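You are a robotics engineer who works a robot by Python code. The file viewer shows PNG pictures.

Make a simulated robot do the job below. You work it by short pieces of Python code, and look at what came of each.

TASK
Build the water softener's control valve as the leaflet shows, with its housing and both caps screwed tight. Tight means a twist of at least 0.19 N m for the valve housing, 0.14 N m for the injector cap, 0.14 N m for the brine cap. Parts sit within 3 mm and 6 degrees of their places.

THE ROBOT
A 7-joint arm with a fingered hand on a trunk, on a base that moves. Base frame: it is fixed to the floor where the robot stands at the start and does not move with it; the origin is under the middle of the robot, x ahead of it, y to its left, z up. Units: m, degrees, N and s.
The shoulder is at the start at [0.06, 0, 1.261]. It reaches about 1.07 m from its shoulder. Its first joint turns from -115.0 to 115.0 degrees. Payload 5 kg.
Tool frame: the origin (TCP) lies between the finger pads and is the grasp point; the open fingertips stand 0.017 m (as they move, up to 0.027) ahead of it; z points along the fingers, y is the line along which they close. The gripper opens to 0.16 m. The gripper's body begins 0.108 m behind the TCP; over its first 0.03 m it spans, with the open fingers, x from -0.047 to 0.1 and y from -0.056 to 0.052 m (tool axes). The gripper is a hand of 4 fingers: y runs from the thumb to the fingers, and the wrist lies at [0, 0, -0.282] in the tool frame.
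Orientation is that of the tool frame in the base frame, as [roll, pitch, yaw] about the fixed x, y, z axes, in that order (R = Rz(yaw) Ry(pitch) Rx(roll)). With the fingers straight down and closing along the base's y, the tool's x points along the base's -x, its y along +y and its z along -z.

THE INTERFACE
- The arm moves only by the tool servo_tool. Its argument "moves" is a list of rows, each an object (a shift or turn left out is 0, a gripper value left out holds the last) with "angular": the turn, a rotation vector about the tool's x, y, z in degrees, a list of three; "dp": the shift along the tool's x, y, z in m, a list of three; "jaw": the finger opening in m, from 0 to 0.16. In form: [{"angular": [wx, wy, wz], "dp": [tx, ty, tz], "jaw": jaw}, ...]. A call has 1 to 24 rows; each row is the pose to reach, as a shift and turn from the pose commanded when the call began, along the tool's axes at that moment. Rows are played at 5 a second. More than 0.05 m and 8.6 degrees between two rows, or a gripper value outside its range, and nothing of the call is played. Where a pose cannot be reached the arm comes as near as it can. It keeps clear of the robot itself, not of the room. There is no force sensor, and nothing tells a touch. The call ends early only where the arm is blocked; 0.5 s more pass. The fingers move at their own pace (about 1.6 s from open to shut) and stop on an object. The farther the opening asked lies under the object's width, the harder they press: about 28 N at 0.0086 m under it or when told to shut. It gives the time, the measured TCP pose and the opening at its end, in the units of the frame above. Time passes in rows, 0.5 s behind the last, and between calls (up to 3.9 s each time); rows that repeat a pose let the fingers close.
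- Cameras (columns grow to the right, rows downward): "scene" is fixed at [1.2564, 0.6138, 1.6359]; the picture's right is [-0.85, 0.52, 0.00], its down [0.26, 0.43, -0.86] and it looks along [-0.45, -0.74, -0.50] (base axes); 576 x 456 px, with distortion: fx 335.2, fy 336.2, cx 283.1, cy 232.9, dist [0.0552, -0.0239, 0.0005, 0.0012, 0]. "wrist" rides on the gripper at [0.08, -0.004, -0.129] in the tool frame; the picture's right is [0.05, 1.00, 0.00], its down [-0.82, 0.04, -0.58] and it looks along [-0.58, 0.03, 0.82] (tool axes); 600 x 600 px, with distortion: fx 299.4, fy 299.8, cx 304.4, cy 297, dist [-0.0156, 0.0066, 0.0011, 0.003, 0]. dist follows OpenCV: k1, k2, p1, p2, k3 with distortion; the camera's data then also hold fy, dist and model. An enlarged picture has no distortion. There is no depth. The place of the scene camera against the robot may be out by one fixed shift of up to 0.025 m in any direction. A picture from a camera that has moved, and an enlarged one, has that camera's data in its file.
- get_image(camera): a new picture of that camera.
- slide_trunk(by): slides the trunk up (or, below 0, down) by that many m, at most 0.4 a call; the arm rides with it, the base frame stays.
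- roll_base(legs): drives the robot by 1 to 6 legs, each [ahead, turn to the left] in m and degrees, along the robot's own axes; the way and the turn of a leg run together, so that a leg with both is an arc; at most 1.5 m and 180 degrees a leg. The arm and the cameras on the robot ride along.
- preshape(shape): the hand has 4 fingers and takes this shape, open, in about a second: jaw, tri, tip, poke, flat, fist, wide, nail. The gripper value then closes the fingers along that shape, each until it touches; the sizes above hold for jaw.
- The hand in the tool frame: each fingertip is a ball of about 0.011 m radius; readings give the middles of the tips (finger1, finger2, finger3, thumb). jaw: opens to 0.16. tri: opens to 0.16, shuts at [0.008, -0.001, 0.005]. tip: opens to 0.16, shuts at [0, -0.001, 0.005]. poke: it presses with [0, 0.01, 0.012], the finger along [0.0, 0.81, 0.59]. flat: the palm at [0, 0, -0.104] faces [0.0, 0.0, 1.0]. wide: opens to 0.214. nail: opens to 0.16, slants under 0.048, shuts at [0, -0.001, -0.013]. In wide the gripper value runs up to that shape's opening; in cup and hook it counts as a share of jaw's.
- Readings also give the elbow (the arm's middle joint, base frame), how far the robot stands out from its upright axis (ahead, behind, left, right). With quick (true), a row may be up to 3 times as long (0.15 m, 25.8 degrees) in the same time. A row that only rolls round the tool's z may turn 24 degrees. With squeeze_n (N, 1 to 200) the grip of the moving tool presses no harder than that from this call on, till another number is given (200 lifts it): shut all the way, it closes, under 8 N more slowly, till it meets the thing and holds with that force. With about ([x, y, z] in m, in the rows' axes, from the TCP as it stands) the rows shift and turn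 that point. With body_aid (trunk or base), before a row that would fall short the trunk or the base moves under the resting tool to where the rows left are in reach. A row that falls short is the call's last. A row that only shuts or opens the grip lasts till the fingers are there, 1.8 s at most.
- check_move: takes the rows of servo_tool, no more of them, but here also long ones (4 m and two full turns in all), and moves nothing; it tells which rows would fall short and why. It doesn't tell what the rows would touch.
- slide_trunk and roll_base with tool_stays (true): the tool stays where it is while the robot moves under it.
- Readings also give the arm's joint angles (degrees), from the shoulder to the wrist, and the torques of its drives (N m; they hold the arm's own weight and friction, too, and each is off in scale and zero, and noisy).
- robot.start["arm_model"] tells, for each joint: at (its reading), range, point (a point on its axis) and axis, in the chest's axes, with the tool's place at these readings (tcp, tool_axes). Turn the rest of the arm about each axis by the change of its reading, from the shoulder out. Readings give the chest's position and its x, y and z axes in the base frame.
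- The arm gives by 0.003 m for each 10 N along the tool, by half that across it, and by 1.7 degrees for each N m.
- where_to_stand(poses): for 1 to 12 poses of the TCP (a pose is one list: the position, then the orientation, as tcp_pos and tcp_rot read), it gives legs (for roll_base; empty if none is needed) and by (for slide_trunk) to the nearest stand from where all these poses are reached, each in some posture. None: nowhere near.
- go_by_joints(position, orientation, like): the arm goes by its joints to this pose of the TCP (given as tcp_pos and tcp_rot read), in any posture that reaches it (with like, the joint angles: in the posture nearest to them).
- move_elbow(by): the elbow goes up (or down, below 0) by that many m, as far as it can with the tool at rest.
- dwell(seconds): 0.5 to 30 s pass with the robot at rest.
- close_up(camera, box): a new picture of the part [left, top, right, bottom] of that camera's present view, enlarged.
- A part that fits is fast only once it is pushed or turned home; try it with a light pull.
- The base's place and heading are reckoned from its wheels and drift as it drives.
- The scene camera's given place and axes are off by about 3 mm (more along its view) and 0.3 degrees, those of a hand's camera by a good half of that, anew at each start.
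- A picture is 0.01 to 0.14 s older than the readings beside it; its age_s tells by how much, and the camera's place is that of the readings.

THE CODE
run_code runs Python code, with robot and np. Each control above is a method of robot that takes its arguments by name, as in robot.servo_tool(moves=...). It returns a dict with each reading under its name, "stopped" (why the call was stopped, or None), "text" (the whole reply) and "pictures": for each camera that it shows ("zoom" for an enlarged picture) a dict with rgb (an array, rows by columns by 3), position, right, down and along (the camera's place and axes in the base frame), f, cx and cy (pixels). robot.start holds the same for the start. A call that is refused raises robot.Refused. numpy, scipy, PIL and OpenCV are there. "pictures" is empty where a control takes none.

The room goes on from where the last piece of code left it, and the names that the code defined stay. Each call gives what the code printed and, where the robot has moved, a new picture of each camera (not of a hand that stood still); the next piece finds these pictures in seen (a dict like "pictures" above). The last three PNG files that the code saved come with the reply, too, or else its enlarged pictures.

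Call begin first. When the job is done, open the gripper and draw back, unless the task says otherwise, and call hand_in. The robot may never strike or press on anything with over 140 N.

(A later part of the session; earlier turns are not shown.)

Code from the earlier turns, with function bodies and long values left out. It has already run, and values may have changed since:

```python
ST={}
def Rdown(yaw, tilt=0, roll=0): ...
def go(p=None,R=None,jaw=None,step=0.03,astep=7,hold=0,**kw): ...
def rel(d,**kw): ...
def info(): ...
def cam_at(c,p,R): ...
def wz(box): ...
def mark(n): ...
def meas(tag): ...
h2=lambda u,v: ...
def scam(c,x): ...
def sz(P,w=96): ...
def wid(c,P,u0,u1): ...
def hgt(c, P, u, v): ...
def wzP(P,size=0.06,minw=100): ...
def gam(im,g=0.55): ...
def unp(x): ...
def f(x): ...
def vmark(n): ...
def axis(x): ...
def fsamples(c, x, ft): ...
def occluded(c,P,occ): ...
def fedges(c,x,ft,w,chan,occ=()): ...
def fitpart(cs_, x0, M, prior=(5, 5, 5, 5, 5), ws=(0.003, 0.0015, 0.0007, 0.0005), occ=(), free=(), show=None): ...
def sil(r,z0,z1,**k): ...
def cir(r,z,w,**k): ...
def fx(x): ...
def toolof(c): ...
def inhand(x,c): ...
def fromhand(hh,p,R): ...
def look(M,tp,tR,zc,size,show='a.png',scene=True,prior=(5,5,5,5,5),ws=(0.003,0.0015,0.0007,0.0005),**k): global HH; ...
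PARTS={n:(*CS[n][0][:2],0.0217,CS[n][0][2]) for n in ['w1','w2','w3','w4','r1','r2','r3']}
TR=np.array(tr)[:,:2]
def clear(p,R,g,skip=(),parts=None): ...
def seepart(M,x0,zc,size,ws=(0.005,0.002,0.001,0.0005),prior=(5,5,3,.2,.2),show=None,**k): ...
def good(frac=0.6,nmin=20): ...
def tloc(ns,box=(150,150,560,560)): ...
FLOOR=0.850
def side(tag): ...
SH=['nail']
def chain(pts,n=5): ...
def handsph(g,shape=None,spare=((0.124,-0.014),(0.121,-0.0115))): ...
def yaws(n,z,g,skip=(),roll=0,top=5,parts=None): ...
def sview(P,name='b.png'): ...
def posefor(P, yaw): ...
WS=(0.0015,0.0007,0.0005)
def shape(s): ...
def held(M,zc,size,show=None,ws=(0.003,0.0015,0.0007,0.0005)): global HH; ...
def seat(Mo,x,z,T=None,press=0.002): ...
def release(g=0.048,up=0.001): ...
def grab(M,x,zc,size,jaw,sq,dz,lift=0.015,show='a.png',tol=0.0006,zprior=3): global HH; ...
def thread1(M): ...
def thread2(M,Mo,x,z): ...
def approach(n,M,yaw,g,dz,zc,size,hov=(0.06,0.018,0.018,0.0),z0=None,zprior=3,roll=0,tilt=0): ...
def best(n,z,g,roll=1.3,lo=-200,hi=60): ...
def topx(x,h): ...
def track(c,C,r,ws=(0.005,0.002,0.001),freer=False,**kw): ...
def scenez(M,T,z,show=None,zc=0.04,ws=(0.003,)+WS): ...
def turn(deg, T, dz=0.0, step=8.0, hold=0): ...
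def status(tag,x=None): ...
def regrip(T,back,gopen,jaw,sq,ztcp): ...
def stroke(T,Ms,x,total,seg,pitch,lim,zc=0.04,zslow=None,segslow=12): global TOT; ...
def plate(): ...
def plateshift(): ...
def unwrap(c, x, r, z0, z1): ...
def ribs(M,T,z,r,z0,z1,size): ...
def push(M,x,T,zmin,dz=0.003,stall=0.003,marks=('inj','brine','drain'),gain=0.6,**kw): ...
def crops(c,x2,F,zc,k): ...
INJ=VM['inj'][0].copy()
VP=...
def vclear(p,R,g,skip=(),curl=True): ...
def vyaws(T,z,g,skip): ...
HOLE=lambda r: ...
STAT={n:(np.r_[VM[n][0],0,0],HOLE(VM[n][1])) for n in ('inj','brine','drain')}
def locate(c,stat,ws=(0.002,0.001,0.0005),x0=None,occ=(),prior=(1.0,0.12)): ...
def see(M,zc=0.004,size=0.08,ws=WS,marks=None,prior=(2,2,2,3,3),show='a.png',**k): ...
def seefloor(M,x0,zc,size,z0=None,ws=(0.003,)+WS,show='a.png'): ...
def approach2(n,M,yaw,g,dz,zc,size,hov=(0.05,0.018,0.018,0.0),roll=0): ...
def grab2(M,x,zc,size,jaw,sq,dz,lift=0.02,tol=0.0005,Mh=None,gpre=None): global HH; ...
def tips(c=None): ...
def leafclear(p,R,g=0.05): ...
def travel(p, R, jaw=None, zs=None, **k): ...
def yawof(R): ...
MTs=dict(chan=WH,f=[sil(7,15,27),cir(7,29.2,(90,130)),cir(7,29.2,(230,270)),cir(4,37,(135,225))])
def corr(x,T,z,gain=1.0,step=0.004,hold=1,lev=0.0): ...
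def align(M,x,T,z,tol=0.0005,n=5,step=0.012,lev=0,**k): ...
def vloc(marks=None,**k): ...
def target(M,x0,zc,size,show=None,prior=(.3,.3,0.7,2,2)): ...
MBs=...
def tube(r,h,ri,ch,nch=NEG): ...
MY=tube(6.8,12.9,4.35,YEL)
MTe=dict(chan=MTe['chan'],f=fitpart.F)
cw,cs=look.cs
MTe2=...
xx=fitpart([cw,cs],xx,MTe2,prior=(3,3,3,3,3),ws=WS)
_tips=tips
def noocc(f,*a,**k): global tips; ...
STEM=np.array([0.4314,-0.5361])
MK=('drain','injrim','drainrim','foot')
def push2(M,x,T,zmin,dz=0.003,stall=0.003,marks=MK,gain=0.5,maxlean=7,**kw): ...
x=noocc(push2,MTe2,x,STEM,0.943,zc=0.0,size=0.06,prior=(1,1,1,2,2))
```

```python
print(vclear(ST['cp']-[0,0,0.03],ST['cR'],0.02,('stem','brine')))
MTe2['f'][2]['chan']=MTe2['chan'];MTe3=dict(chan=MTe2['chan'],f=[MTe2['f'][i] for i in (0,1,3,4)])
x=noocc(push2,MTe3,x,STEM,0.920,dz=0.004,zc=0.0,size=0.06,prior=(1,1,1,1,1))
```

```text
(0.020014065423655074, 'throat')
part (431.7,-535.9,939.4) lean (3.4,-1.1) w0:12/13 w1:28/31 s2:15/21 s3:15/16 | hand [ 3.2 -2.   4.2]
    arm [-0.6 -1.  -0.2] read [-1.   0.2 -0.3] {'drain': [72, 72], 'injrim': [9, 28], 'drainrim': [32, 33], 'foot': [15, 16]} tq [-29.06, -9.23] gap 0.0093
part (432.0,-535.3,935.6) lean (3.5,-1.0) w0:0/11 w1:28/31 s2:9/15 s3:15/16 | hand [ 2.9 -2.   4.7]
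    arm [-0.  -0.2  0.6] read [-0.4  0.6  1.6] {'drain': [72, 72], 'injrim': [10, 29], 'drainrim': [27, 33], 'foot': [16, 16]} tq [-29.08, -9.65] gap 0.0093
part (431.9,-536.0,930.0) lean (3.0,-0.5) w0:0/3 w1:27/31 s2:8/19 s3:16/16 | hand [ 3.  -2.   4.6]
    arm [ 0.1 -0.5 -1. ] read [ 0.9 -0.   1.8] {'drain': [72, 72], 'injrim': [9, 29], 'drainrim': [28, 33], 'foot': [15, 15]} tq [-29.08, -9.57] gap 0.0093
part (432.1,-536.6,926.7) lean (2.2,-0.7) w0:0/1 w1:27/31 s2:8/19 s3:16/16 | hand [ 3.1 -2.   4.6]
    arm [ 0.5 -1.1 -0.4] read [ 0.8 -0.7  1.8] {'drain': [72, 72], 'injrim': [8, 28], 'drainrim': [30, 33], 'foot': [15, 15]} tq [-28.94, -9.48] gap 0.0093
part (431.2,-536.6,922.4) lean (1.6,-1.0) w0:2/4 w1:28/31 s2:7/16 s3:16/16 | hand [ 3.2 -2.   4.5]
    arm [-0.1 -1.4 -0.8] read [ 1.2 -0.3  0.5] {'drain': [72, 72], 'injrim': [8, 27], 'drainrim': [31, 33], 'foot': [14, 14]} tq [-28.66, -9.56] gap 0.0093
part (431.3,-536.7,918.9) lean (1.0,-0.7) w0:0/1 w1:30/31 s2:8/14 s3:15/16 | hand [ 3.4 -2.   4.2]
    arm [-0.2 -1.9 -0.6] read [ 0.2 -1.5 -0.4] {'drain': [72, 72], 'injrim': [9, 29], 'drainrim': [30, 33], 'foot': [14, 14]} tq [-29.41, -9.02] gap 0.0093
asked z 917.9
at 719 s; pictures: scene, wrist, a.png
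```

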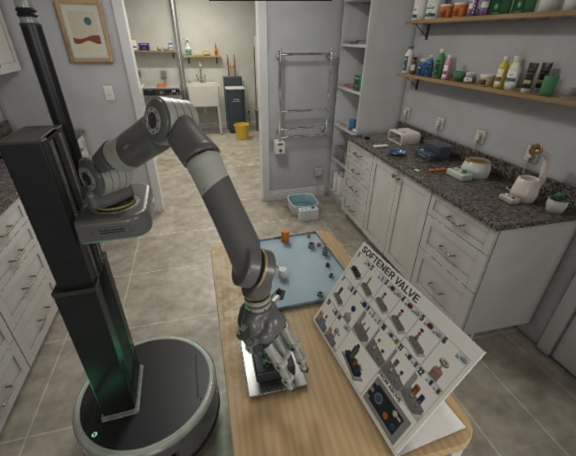

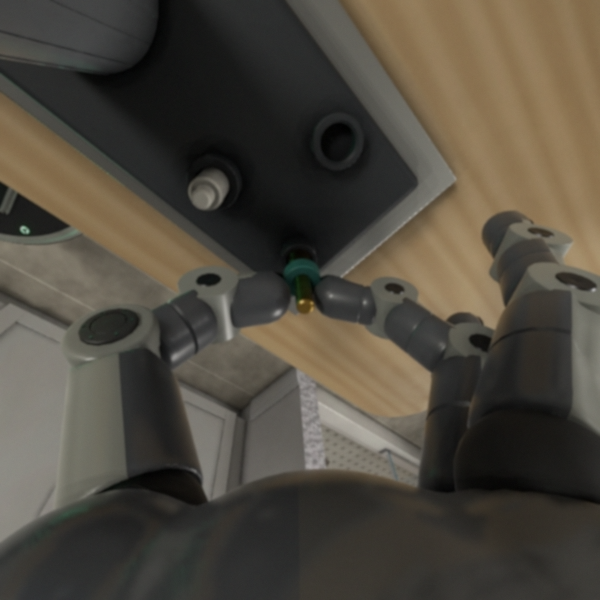

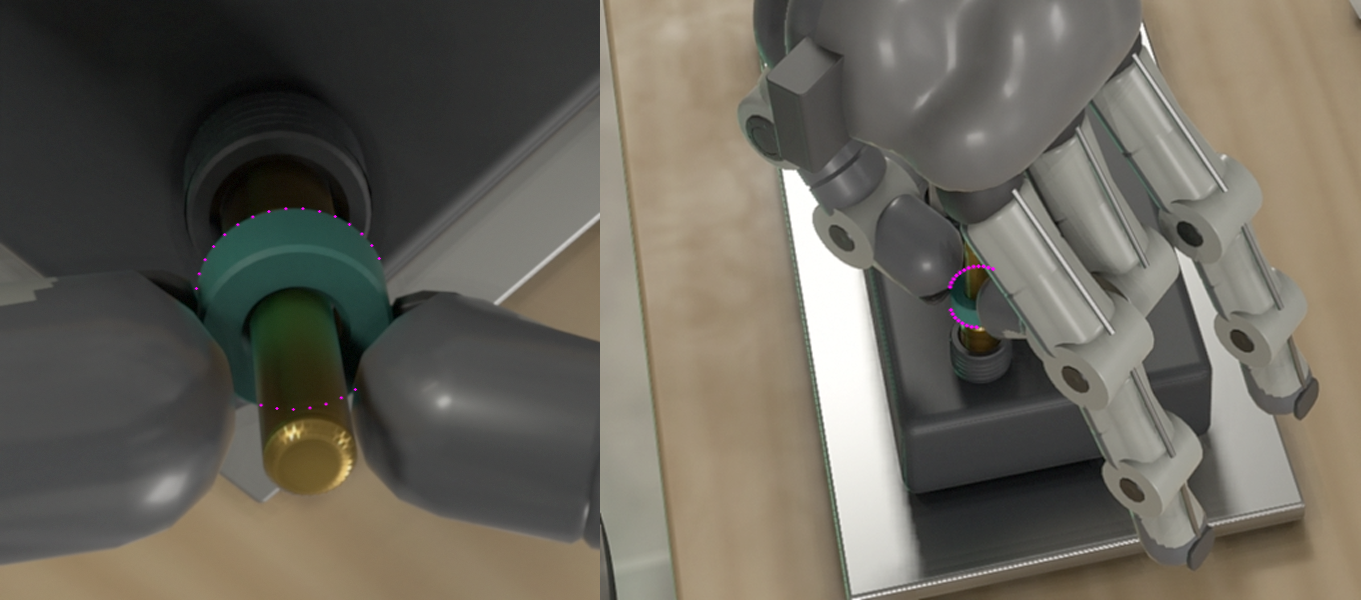

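```python
x=noocc(push2,MTe3,x,STEM,0.9105,dz=0.003,stall=0.0018,zc=0.0,size=0.06,prior=(1,1,1,1,1))
```

```text
part (431.1,-535.6,915.2) lean (0.5,-0.6) w0:0/1 w1:30/31 s2:9/14 s3:14/16 | hand [ 3.2 -2.   4.7]
    arm [-0.3 -0.9 -0.9] read [ 0.9  0.4 -0.6] {'drain': [72, 72], 'injrim': [10, 30], 'drainrim': [33, 33], 'foot': [14, 14]} tq [-29.29, -9.32] gap 0.0093
part (431.3,-535.9,913.7) lean (0.3,-0.2) w0:0/1 w1:29/31 s2:8/15 s3:14/16 | hand [ 3.1 -2.   4.6]
    arm [-0.2 -0.9  0.5] read [0.3 0.2 1.5] {'drain': [72, 72], 'injrim': [10, 24], 'drainrim': [31, 33], 'foot': [14, 14]} tq [-26.29, -8.28] gap 0.0098
part (431.0,-536.7,913.4) lean (-0.4,-0.3) w0:0/1 w1:31/31 s2:6/14 s3:14/16 | hand [ 3.5 -1.9  3.7]
    arm [-0.8 -1.8  2.4] read [ 0.5 -1.4  4.7] {'drain': [72, 72], 'injrim': [9, 27], 'drainrim': [33, 33], 'foot': [13, 13]} tq [-25.04, -7.31] gap 0.0108
asked z 909.9
at 721 s; pictures: scene, wrist, a.png
```

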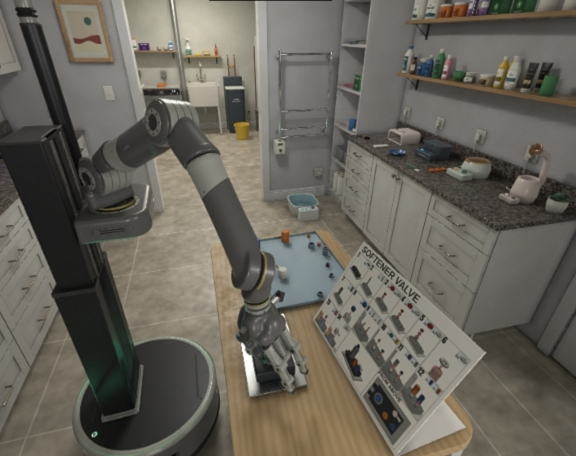

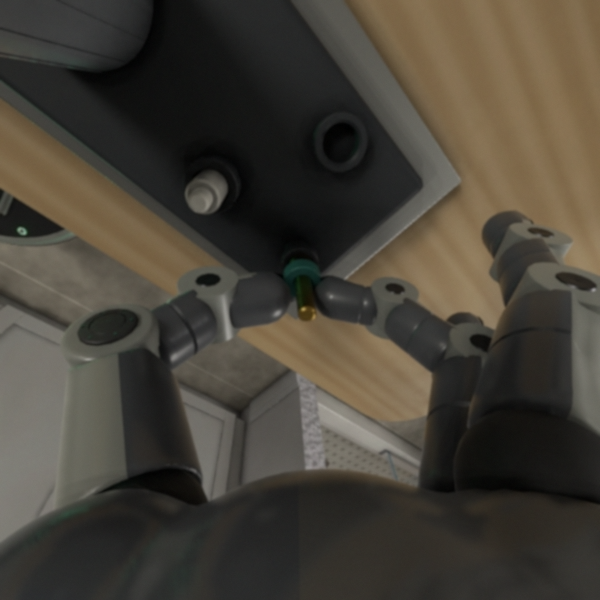

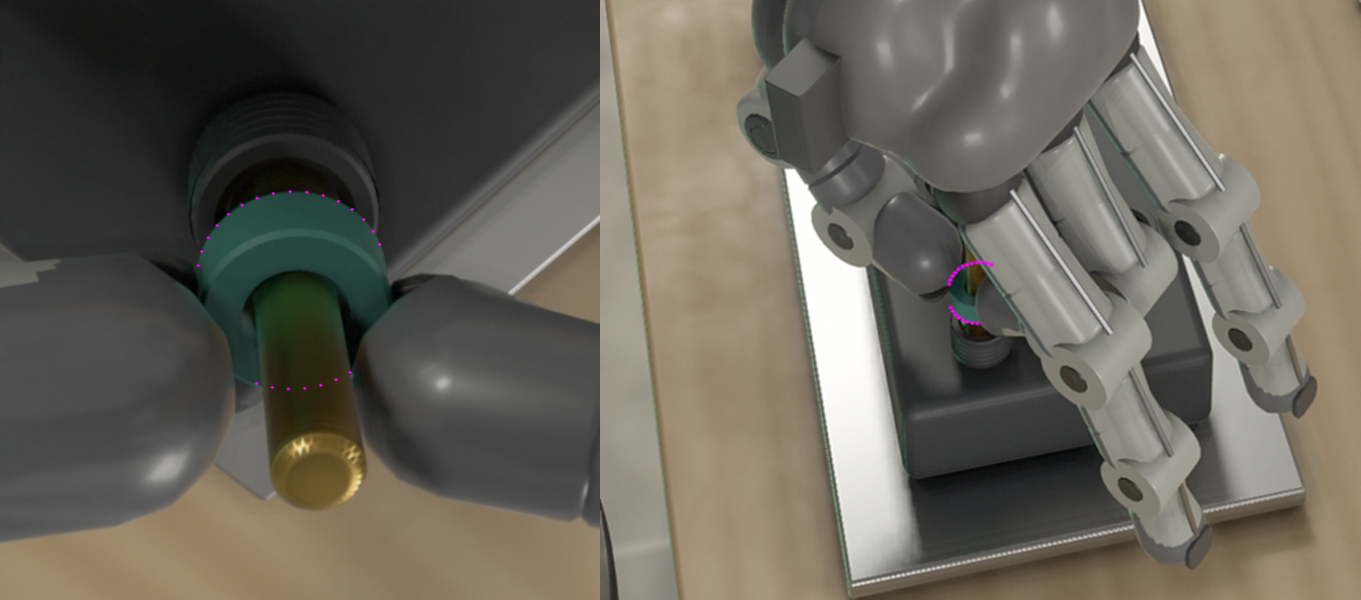

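```python
rel((0,0,0.002));go(jaw=0.034,hold=2);rel((0,0,0.045),step=0.009)
vloc(MK)
MTf=dict(chan=MTe['chan'],f=[cir(9.4,6.6,(100,145)),cir(9.4,6.6,(215,260)),cir(9.4,0.3,(-75,75))])
xte=target(MTf,np.r_[STEM,0.913,0,0],0.008,0.07,show='a.png',prior=(1,1,2,2,2))
xs=target(MBs,np.r_[STEM[:2],0.8925,0,0],0.04,0.07,show='b.png')
```

```text
target (431.5,-535.6,914.1) lean (2.5,-1.7) w0:10/10 w1:9/10 w2:26/31 s0:10/10 s1:10/10 s2:29/31
target (431.5,-536.2,892.2) lean (-0.1,0.2) w1:27/33 w2:1/1 w3:0/1 s0:58/60 s1:30/33
at 724 s; pictures: scene, wrist, a.png, b.png
```

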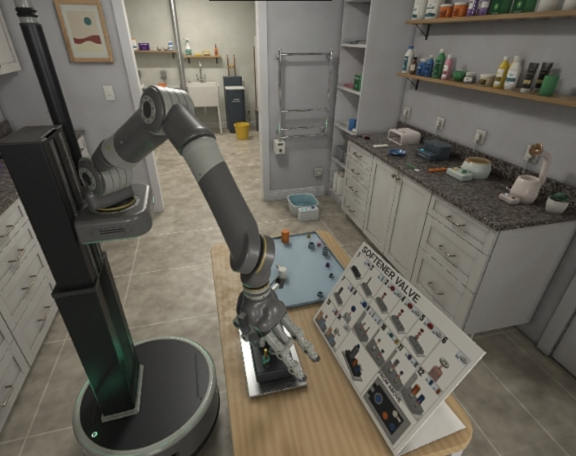

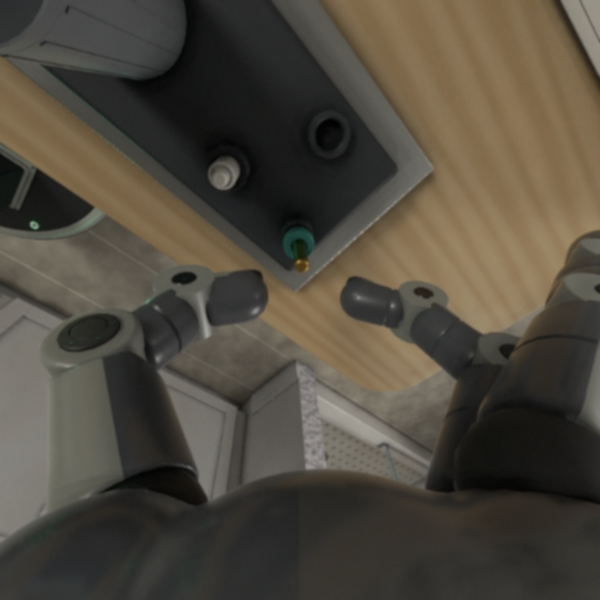

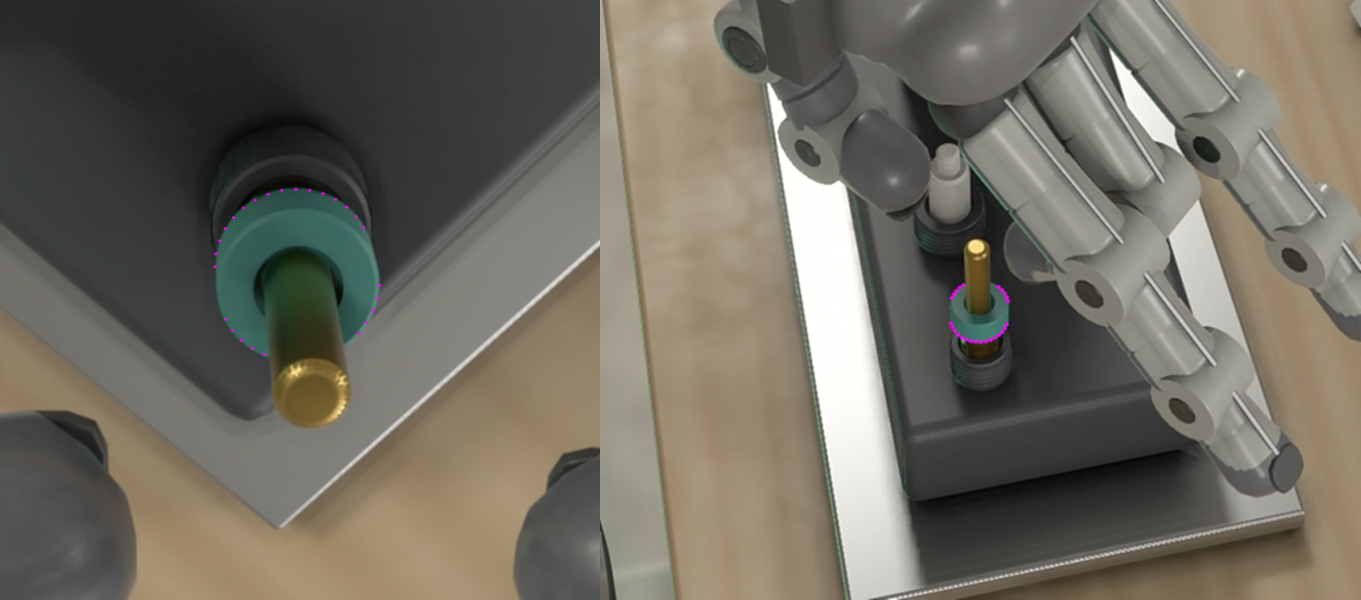

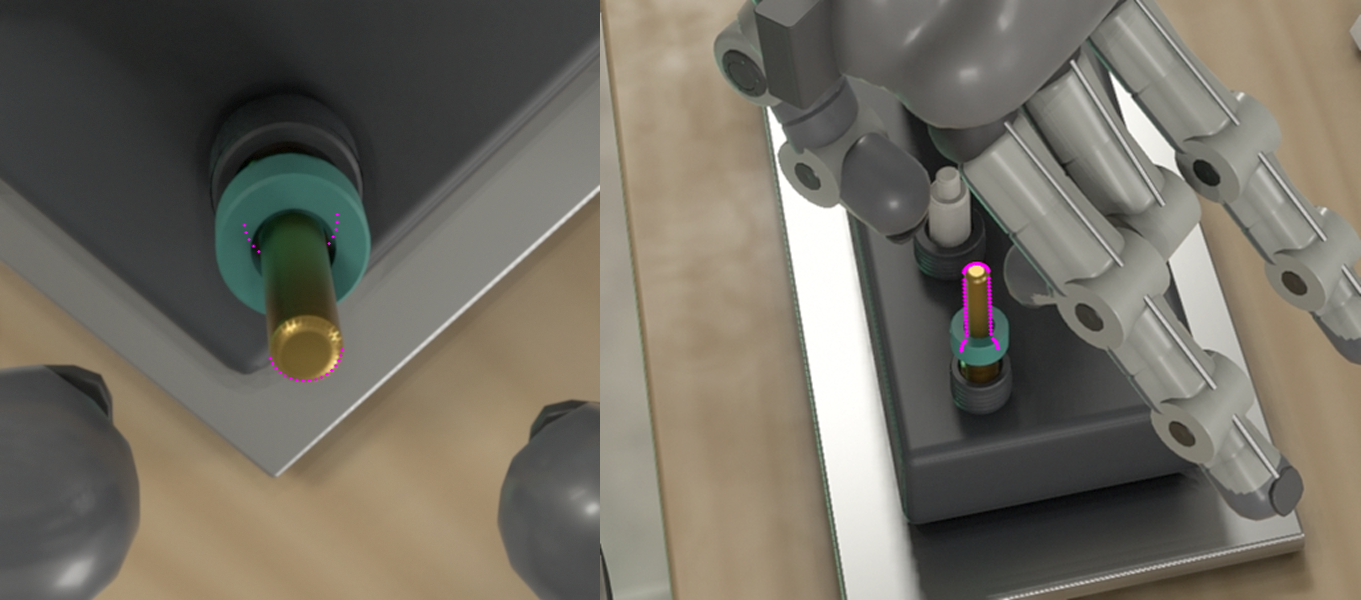

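```python
PARTS.pop('teal');STAT.pop('brinerim',None)
VP['teal']=(STEM[0],STEM[1],0.0095,0.921)
print(TR)
for g in (0.018,0.022):
    yaws('yellow',FLOOR+0.0007,g,roll=1.3)
    yaws('yellow',FLOOR+0.005,g,roll=1.3)
    yaws('purple',FLOOR+0.0007,g+0.002,roll=1.3)
SH[0]='tip'
yaws('yellow',FLOOR+0.022,0.02)
yaws('screen',FLOOR+0.028,0.03)
SH[0]='nail'
```

```text
[[ 0.49098002 -0.30739403]
 [ 0.83117762 -0.29987222]
 [ 0.82137703  0.14064287]
 [ 0.48454165  0.13298766]]
yellow -54:-0.8(rim) -116:-1.9(rim) 48:-2.4(rim) -234:-4.9(rim) 2:-5.3(rim)
yellow -54:3.1(rim) -114:2.2(rim) 46:1.2(rim) -234:-0.8(rim) 2:-1.0(rim)
purple -154:14.0(rim) 34:11.3(rim) -212:10.2(brass) -130:6.1(rim) -48:6.1(screen)
yellow -54:-1.4(rim) -116:-2.2(rim) 46:-3.3(rim) -10:-5.1(rim) 14:-5.1(rim)
yellow -54:2.7(rim) -114:1.9(rim) 46:0.8(rim) -234:-1.3(rim) -204:-3.5(rim)
purple -154:14.0(rim) 34:10.3(rim) -212:9.2(brass) -130:5.2(rim) -48:5.0(rim)
yellow -60:9.6(rim) -116:9.1(rim) 54:7.5(rim) -232:6.2(rim) 76:-13.5(orange)
screen -176:17.2(rim) -8:14.6(rim) 6:14.5(pink) -256:-1.3(rim) 76:-1.6(rim)
at 724 s; pictures: none, as the robot has not moved
```

```python
Y0=np.array(PARTS['yellow'][:2]);o=[]
for dx in np.arange(-0.06,0.001,0.005):
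    for dy in np.arange(-0.05,0.001,0.005):
        for yw in (-70,-62,-54,-46):
            p=np.r_[Y0+[dx,dy],FLOOR+0.0007];c_=clear(p,Rdown(yw,0,1.3),0.022,('yellow',))
            path=min(clear(np.r_[Y0+t*np.array([dx,dy]),FLOOR+0.008],Rdown(-54+(yw+54)*t,0,1.3),0.01,('yellow',))[0] for t in np.linspace(0,1,6))
            o.append((round(min(c_[0],0.012)*1e3-np.hypot(dx,dy)*20,1),round(c_[0]*1e3,1),c_[1],round(path*1e3,1),round(dx,3),round(dy,3),yw))
o.sort(reverse=True)
for a in o[:8]: print(a)
for z in (0.004,0.005,0.006): print(z,clear(np.r_[Y0,FLOOR+z],Rdown(-54,0,1.3),0.021,('yellow',)))
```

```text
(np.float64(11.4), 15.3, 'rim', 6.8, np.float64(-0.025), np.float64(-0.02), -62)
(np.float64(11.4), 14.1, 'rim', 6.8, np.float64(-0.025), np.float64(-0.015), -62)
(np.float64(11.4), 13.9, 'rim', 6.8, np.float64(-0.02), np.float64(-0.025), -54)
(np.float64(11.4), 13.7, 'rim', 6.8, np.float64(-0.02), np.float64(-0.02), -54)
(np.float64(11.4), 13.6, 'rim', 6.8, np.float64(-0.02), np.float64(-0.025), -46)
(np.float64(11.4), 13.6, 'rim', 6.8, np.float64(-0.025), np.float64(-0.02), -54)
(np.float64(11.4), 13.0, 'rim', 6.8, np.float64(-0.025), np.float64(-0.02), -70)
(np.float64(11.3), 18.2, 'rim', 6.8, np.float64(-0.025), np.float64(-0.025), -54)
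0.004 (0.0018223612730023375, 'rim')
0.005 (0.0027749697009320316, 'rim')
0.006 (0.0037329487480265416, 'rim')
at 724 s; pictures: none, as the robot has not moved
```

```python
R=Rdown(-54,0,1.3);K=np.r_[Y0,FLOOR]
travel(K+[0,0,0.05],R,jaw=0.022)
x=seefloor(MY,K-(ST['p']-ST['cp'])*0.8,0.007,0.06);print(fx(x),fitpart.q)
go(K+(x[:3]-K)*0.5+[0,0,0.024],step=0.009)
x=seefloor(MY,K-(ST['p']-ST['cp'])*0.8,0.007,0.05);print(fx(x),fitpart.q)
x=seepart(MY,x,0.007,0.05,ws=(0.0015,0.001,0.0007,0.0005),prior=(5,5,0.02,.05,.05),show='a.png',free=[((0,1),'r'),((0,2),'z'),(2,'r')])
print(fx(x),fitpart.q,fitpart.y[5:]);info()
```

```text
(780.2,105.8,848.3) lean (0.0,-0.0) w0:0/33 w1:0/27 w2:29/29
(779.5,106.0,849.9) lean (0.0,-0.0) w0:0/33 w1:0/27 w2:29/29
(779.5,106.0,849.9) lean (0.0,-0.0) w0:33/33 w1:27/27 w2:29/29 [0.26784793 0.35897782 0.0950155 ]
t 733.1 p [0.7782146  0.10729082 0.8739    ] err mm [-1.6  0.4  0.7] rot err [-0.08 -0.06  0.3 ] gap 0.0223 q [-6.0, 70.7, 4.9, 54.9, -21.9, 62.4, -42.7]
at 733 s; pictures: scene, wrist, a.png
```

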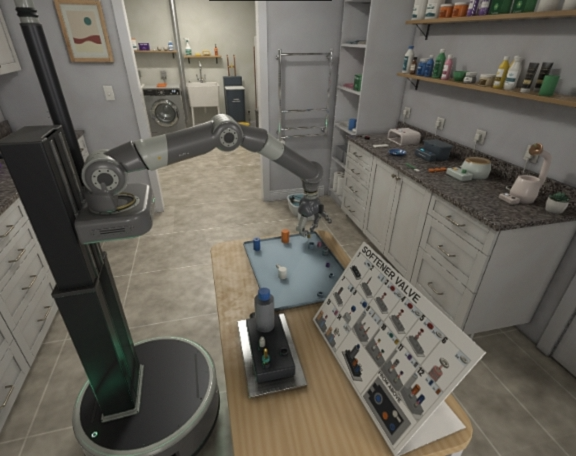

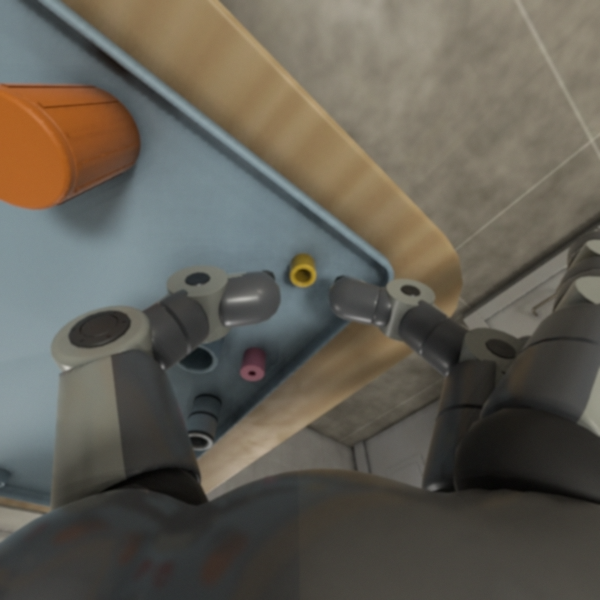

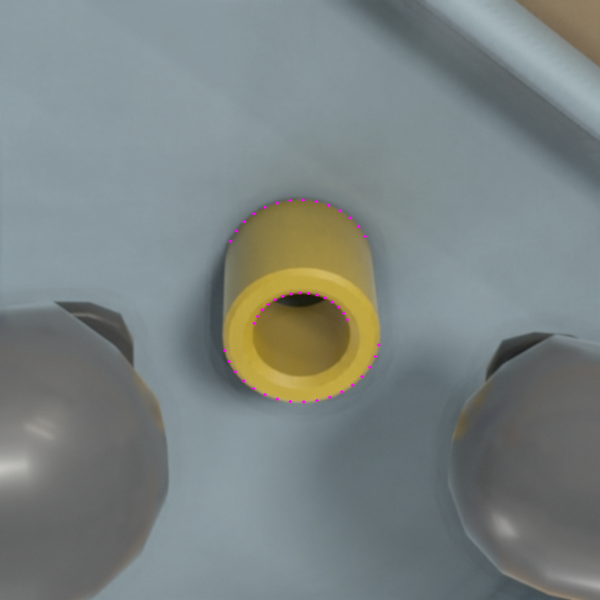

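```python
MY=dict(chan=MY['chan'],f=fitpart.F)
K=np.r_[0.7790,0.1063,FLOOR];PARTS['yellow']=(K[0],K[1],0.0072,0.864)
go(K+[0,0,0.013],step=0.006)
x=seefloor(MY,K-(ST['p']-ST['cp'])*0.8,0.007,0.05);print(fx(x),fitpart.q,'off',((x[:3]-ST['cp'])*1e3).round(1));status('mid')
go(K+(x[:3]-K)*[0.6,0.6,0]+[0,0,0.006],step=0.004)
x=seefloor(MY,K-(ST['p']-ST['cp'])*0.8,0.007,0.05);print(fx(x),fitpart.q,'off',((x[:3]-ST['cp'])*1e3).round(1));status('down')
```

```text
(780.3,106.4,849.0) lean (0.0,-0.0) w0:26/33 w1:27/27 w2:29/29 off [  1.3   0.1 -14. ]
mid  tq -33.07 -10.14 j7 -0.22 q7 -42.5 err [-1.2  0.4  1.9] yaw err 0.2 gap 0.0223 tipx -0.0002 0.0006
(779.3,107.2,849.4) lean (-0.0,0.0) w0:33/33 w1:27/27 w2:29/29 off [-0.5  0.8 -6.6]
down  tq -33.53 -10.22 j7 -0.22 q7 -42.6 err [ 0.2 -0.3  1.4] yaw err 0.2 gap 0.0223 tipx -0.0002 0.0006
at 735 s; pictures: scene, wrist, a.png
```

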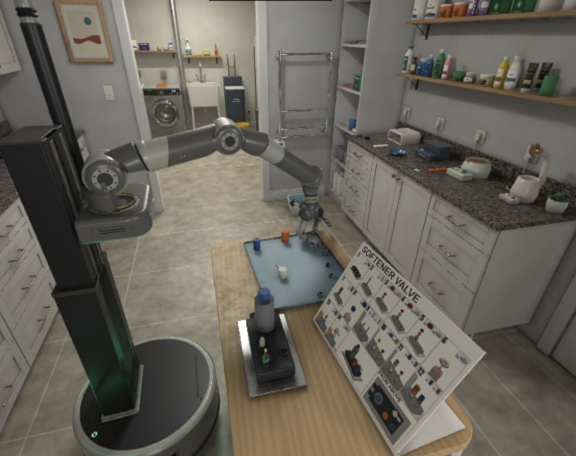

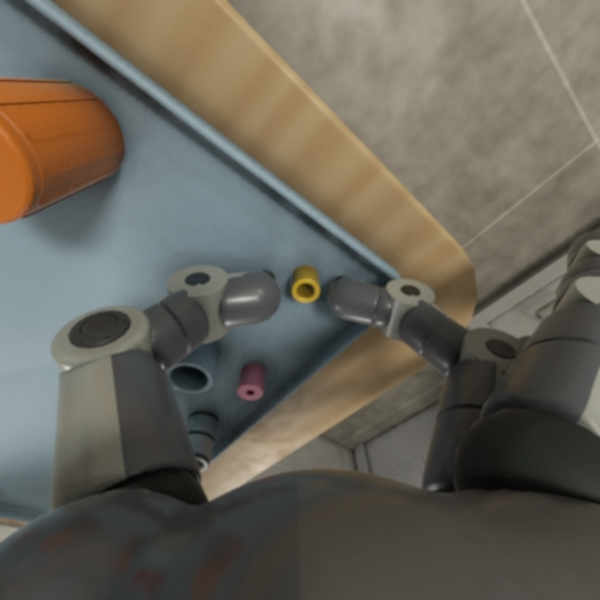

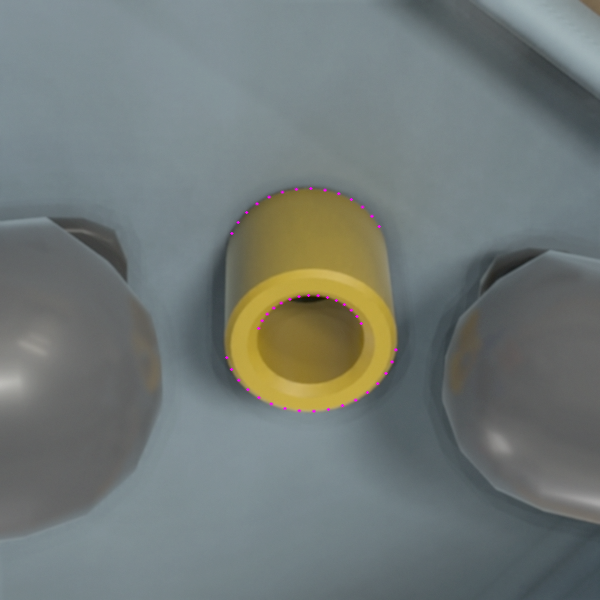

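```python
go(np.r_[x[:2],FLOOR+0.0042]);x=seefloor(MY,x,0.007,0.05,show=None);print(fx(x),fitpart.q,'off',((x[:3]-ST['cp'])*1e3).round(1));status('down')
r=go(jaw=0.004,hold=2,squeeze_n=4);print(r['finger_gap'],r['fingertips']);status('closed')
x=seefloor(MY,x,0.007,0.05,show='b.png');print(fx(x),fitpart.q);HH=inhand(x,seepart.c);print((HH[:3]*1e3).round(1))
rel((0,0,0.003),hold=1)
x=held(MY,0.007,0.05,show='a.png');status('up')
```

```text
(779.3,106.2,848.6) lean (0.0,-0.0) w0:2/33 w1:27/27 w2:29/29 off [ 0.  -1.  -5.6]
down  tq -33.38 -10.27 j7 -0.21 q7 -42.4 err [0.3 0.5 2.3] yaw err 0.3 gap 0.0223 tipx -0.0002 0.0006
0.0096 [[0.0305, 0.1072, -0.0018], [0.0007, 0.0143, -0.0116], [-0.0303, 0.1131, -0.0053], [-0.0002, -0.02, -0.0141]]
closed  tq -32.44 -10.11 j7 -0.23 q7 -42.4 err [0.3 0.4 2.6] yaw err 0.2 gap 0.0096 tipx 0.0007 -0.0002
(779.0,105.6,848.4) lean (-0.0,-0.0) w0:3/17 w1:25/27 w2:6/26
[-1.2 -1.3  5.8]
held (778.9,106.6,852.8) lean (-4.0,-2.9) w0:15/16 w1:27/27 w2:22/25 hand [-0.3 -0.7  4.4] gap 0.0092 spare [0.0298, 0.1063, -0.0005]
up  tq -32.41 -10.66 j7 -0.26 q7 -42.4 err [ 1.6 -0.6  1.2] yaw err 0.2 gap 0.0092 tipx 0.0007 -0.0002
at 738 s; pictures: scene, wrist, b.png, a.png
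```

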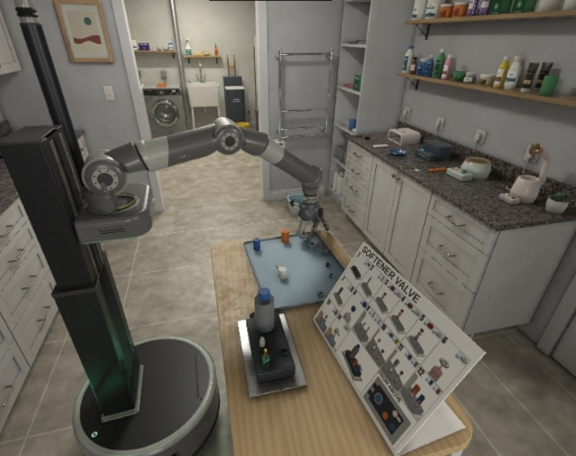

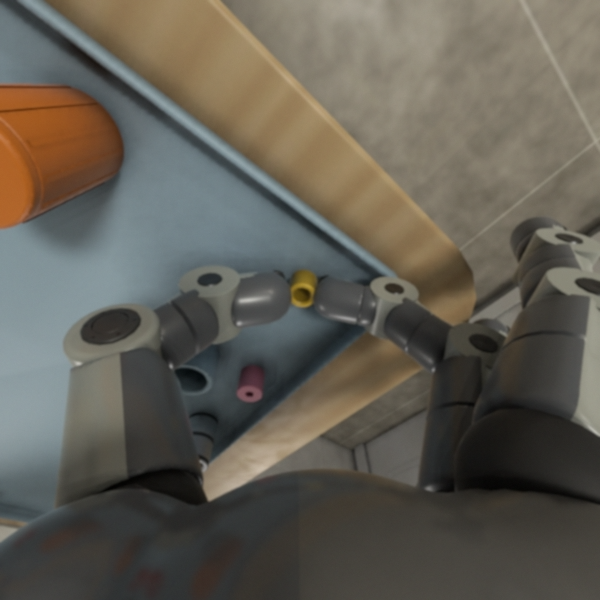

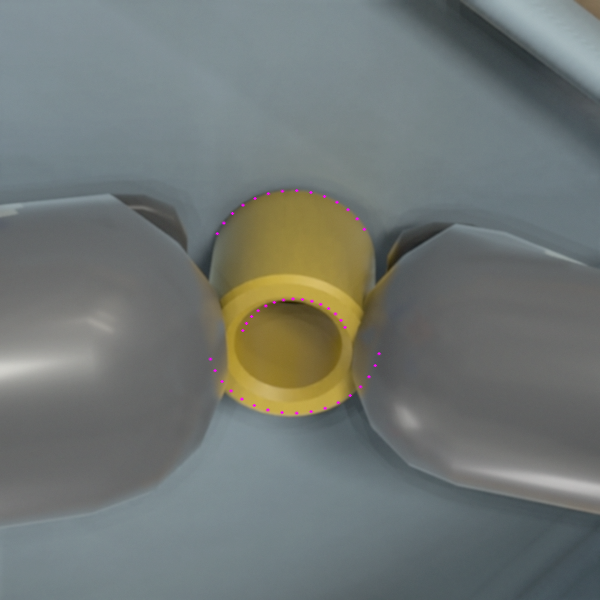

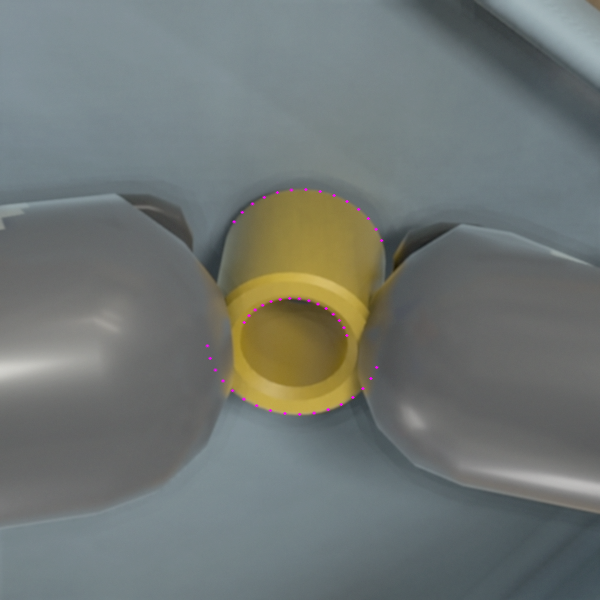

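```python
rel((-0.022,-0.020,0),step=0.004,hold=1)
x=held(MY,0.007,0.05,show='b.png');status('moved')
rel((0,0,-0.0025),hold=1);status('set')
go(jaw=0.022,hold=2)
x=seefloor(MY,x,0.007,0.05);print(fx(x),fitpart.q,'off',((x[:3]-ST['cp'])*1e3).round(1));status('open')
```

```text
held (756.9,86.7,852.9) lean (-4.1,-3.0) w0:15/17 w1:27/27 w2:25/25 hand [-0.2 -0.7  4.3] gap 0.0092 spare [0.03, 0.1056, -0.0018]
moved  tq -32.09 -9.99 j7 -0.27 q7 -41.4 err [-0.2 -0.2  0.7] yaw err 0.2 gap 0.0092 tipx 0.0007 -0.0002
set  tq -31.09 -9.09 j7 -0.24 q7 -41.4 err [ 0.6 -0.2  2.1] yaw err 0.3 gap 0.0095 tipx 0.0007 -0.0002
(756.5,85.5,850.2) lean (0.0,0.0) w0:33/33 w1:27/27 w2:29/29 off [-0.8 -1.7 -4.5]
open  tq -31.76 -9.96 j7 -0.24 q7 -41.4 err [ 0.5 -0.8  0.4] yaw err 0.2 gap 0.0219 tipx -0.0007 0.0003
at 742 s; pictures: scene, wrist, b.png, a.png
```

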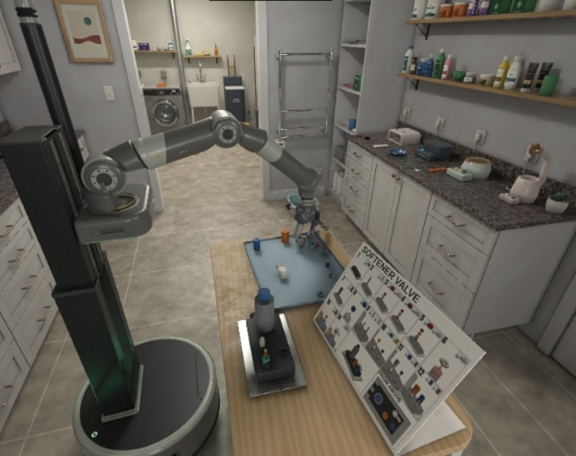

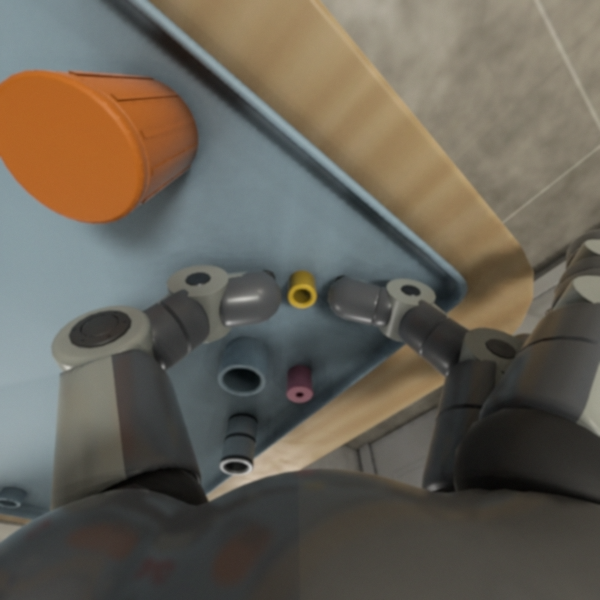

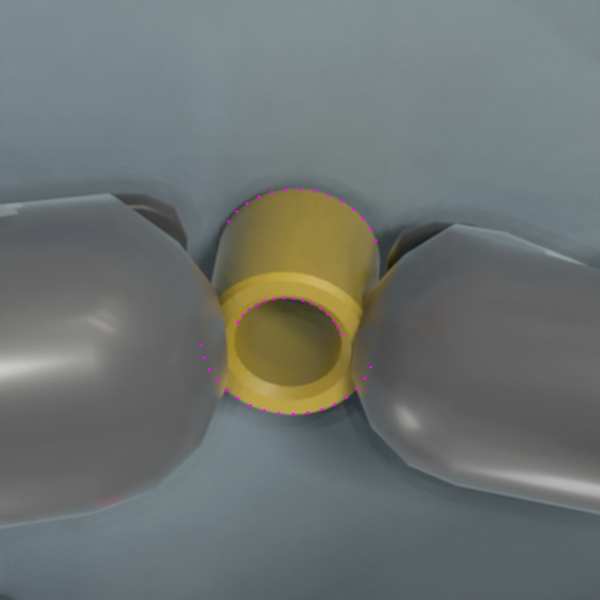

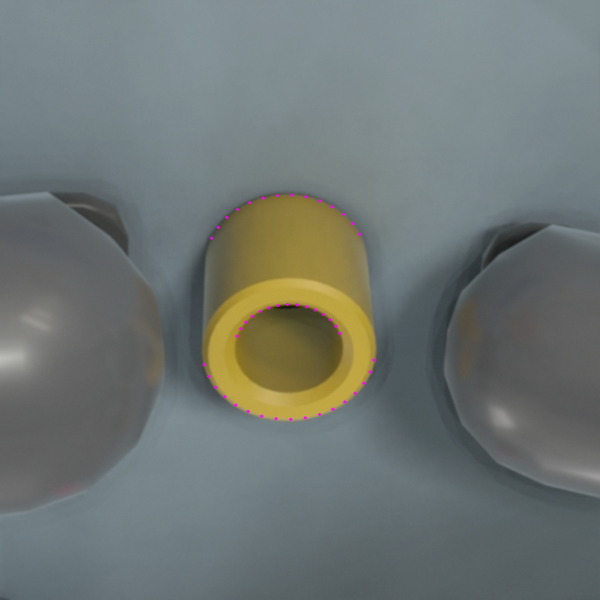

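```python
PARTS['yellow']=(x[0],x[1],0.0072,0.864)
print(clear(np.r_[x[:2],FLOOR],ST['cR'],0.022,('yellow',)))
x[2]=FLOOR
x=grab2(MY,x,0.007,0.05,0.003,6,0.0003,lift=0.02);status('up')
x=held(MY,0.007,0.05,show='a.png')
```

```text
(0.015632490529908512, 'rim')
centre off [-0.1 -1.  -1.6] [-30.21, -8.88]
centre off [ 0.2  1.4 -0.2] [-30.31, -8.97]
centre off [ 0.5  0.  -1.3] [-29.77, -8.7]
centre off [ 0.1 -0.5 -1.7] [-29.24, -9.24]
centre off [ 0.4 -1.  -2. ] [-29.72, -9.39]
gap 0.0101 [[0.0296, 0.1068, -0.0018], [-0.0001, 0.0148, -0.0123], [-0.0298, 0.1118, -0.0021], [0.0006, -0.0186, -0.0151]]
closed (755.9,84.5,849.4) lean (0.0,0.0) w0:16/19 w1:14/27 w2:24/24
lifted (755.6,84.5,869.5) lean (0.9,0.4) w0:13/19 w1:27/27 w2:23/23 hand [ 0.3 -1.8  0.7] gap 0.01
up  tq -31.15 -10.21 j7 -0.24 q7 -41.7 err [-1.7 -1.   1. ] yaw err 0.1 gap 0.01 tipx -0.0001 0.0006
held (755.4,84.7,870.0) lean (0.7,0.6) w0:17/19 w1:27/27 w2:23/23 hand [ 0.5 -1.8  0.2] gap 0.01 spare [0.0296, 0.095, 0.0051]
at 747 s; pictures: scene, wrist, a.png
```

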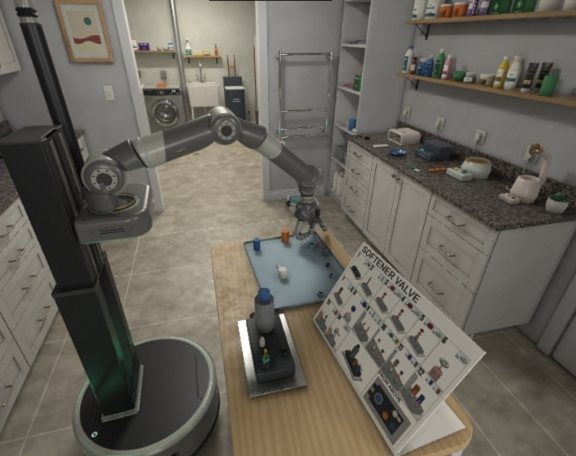

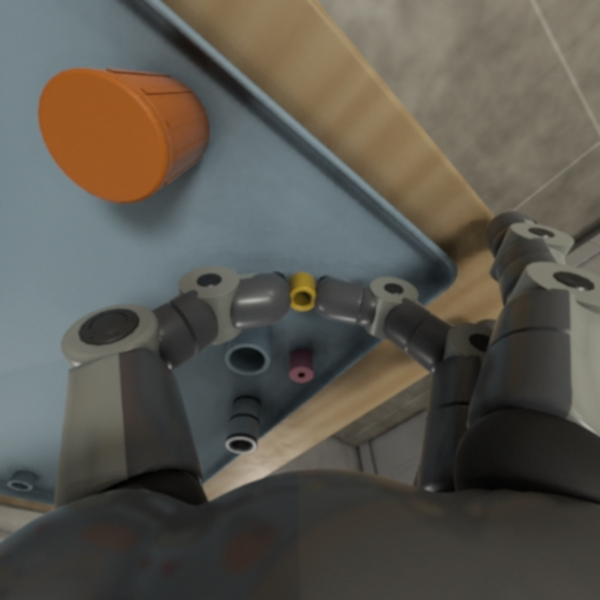

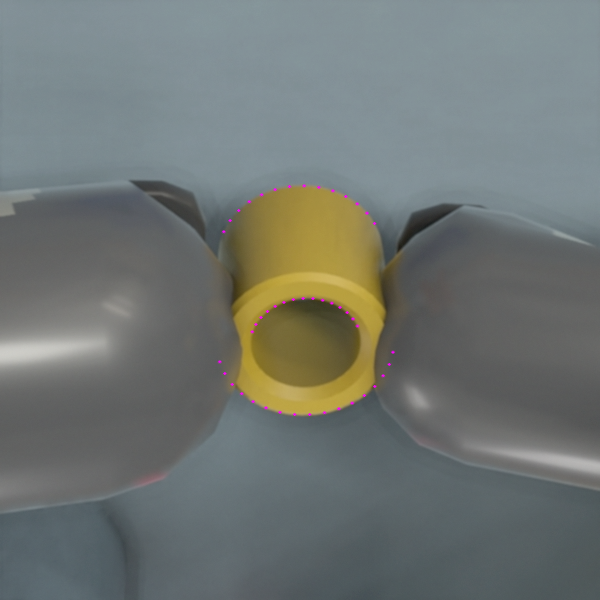

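```python
PARTS.pop('yellow')
R=Rdown(-143,0,1.3)
for z in (0.945,0.92): print(vclear(np.r_[INJ[:2],z],R,0.024,('throat','inj')))
P=np.r_[INJ[:2],0.945]-R.apply(HH[:3])
travel(P,R)
MK2=('drain','drainrim','foot','injrim')
x=see(MY,zc=0.004,size=0.06,marks=MK2,ws=(0.002,)+WS[1:],prior=(1.5,1.5,1.5,2,2))
xt=target(MTs,np.r_[INJ[:2],0.892,0,0],0.03,0.06,show='b.png')
```

```text
(0.015292866494778323, 'stem')
(0.006044436377181717, 'stem')
part (432.0,-479.3,944.0) lean (0.4,-1.5) w0:16/18 w1:26/27 w2:21/24 s0:14/20 s1:16/16 | hand [ 0.1 -1.8  0.8]
    arm [-1.9 -1.4 -0.4] read [-0.2 -1.  -0.1] {'drain': [72, 72], 'drainrim': [30, 33], 'foot': [14, 20], 'injrim': [8, 18]} tq [-27.41, -8.66] gap 0.01
target (434.6,-477.6,892.4) lean (-0.4,-0.2) w0:15/30 w1:6/9 w2:8/9 w3:19/19 s0:30/30 s1:5/6 s2:9/9 s3:5/14
at 754 s; pictures: scene, wrist, a.png, b.png
```

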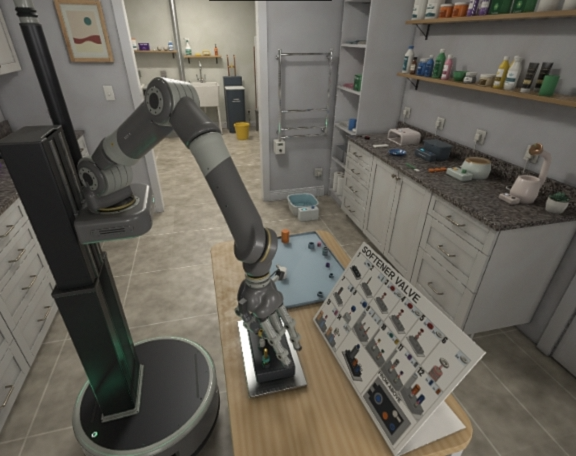

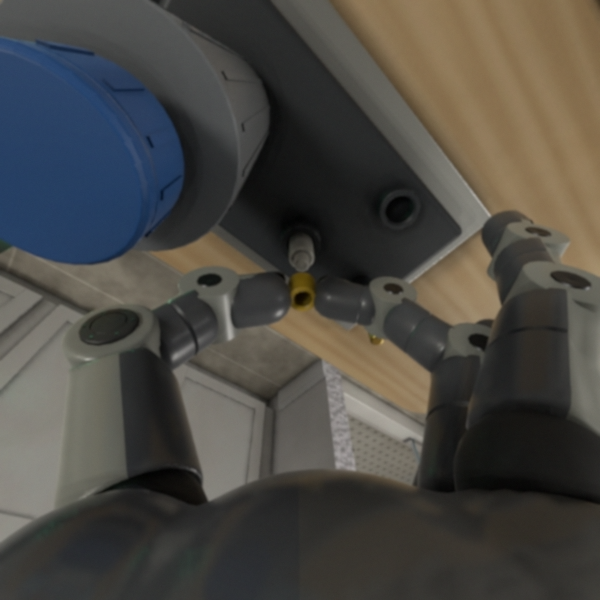

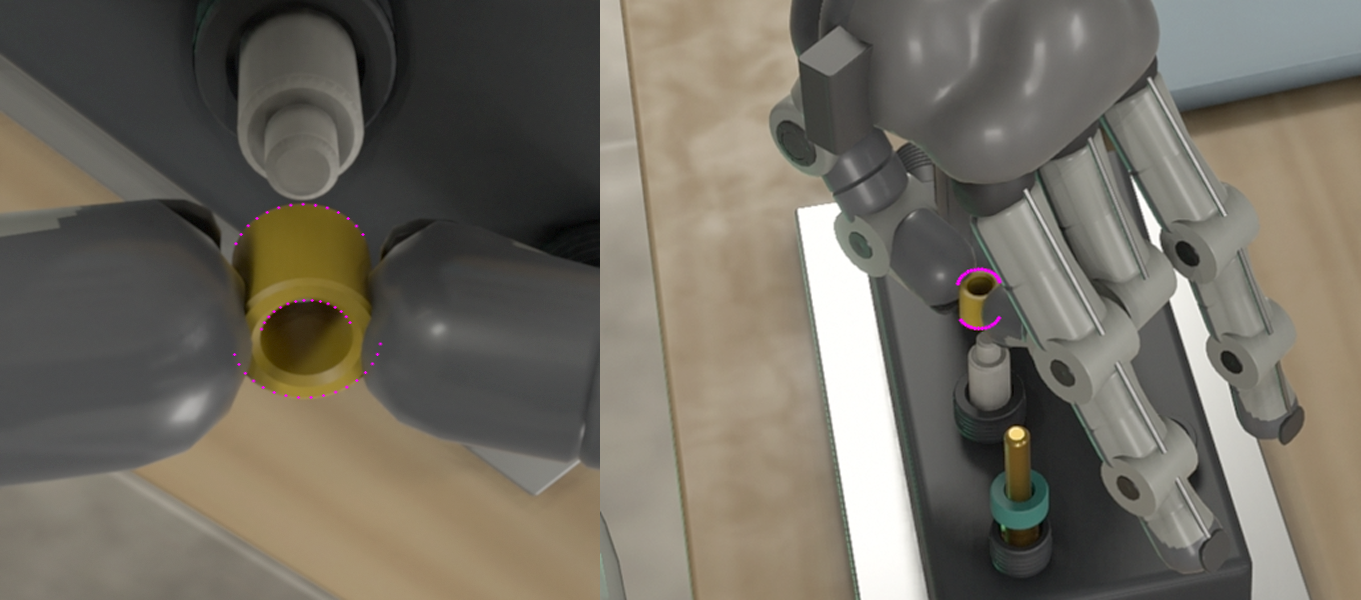

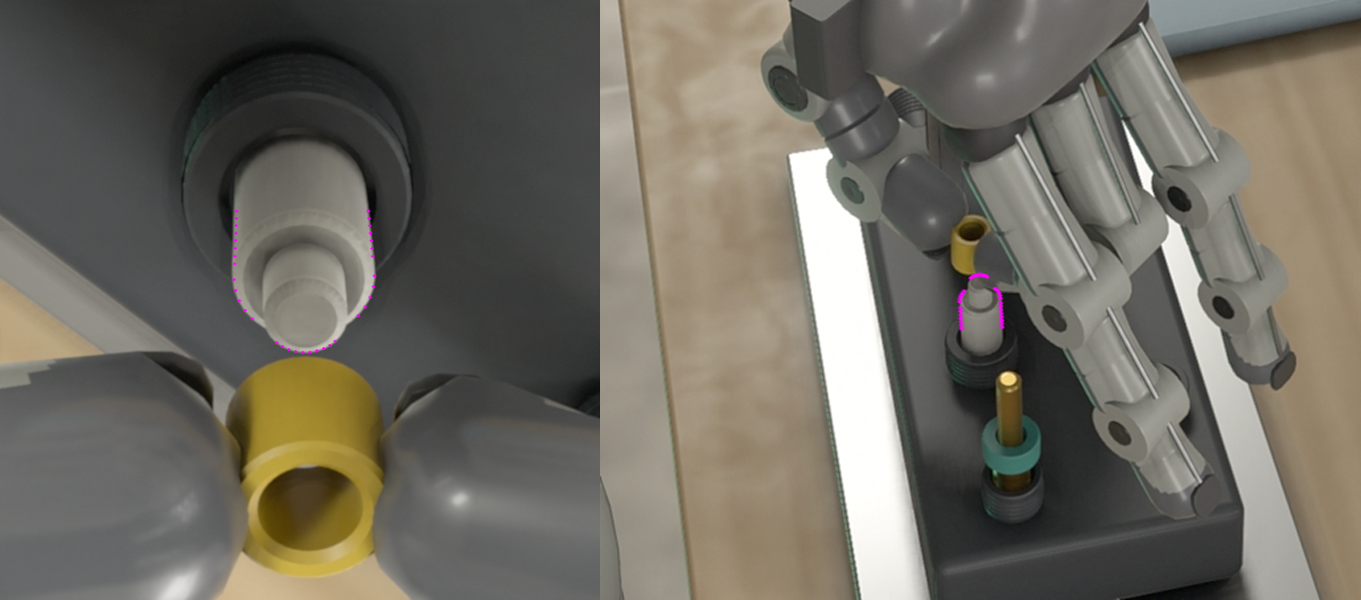

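```python
for yw in (-155,-150,-143,-138,-133,-128,-120):
    print(yw,[ (round(a*1e3,1),b) for a,b in (vclear(np.r_[INJ[:2],0.921],Rdown(yw,0,1.3),g,('throat','inj')) for g in (0.01,0.022))])
THR=np.array([0.4344,-0.4777])
```

```text
-155 [(-0.5, 'stem'), (-0.5, 'stem')]
-150 [(1.6, 'stem'), (1.6, 'stem')]
-143 [(6.4, 'stem'), (6.4, 'stem')]
-138 [(10.6, 'stem'), (10.6, 'stem')]
-133 [(8.3, 'knob'), (8.3, 'knob')]
-128 [(6.1, 'knob'), (6.1, 'knob')]
-120 [(5.4, 'knob'), (5.4, 'knob')]
at 754 s; pictures: none, as the robot has not moved
```

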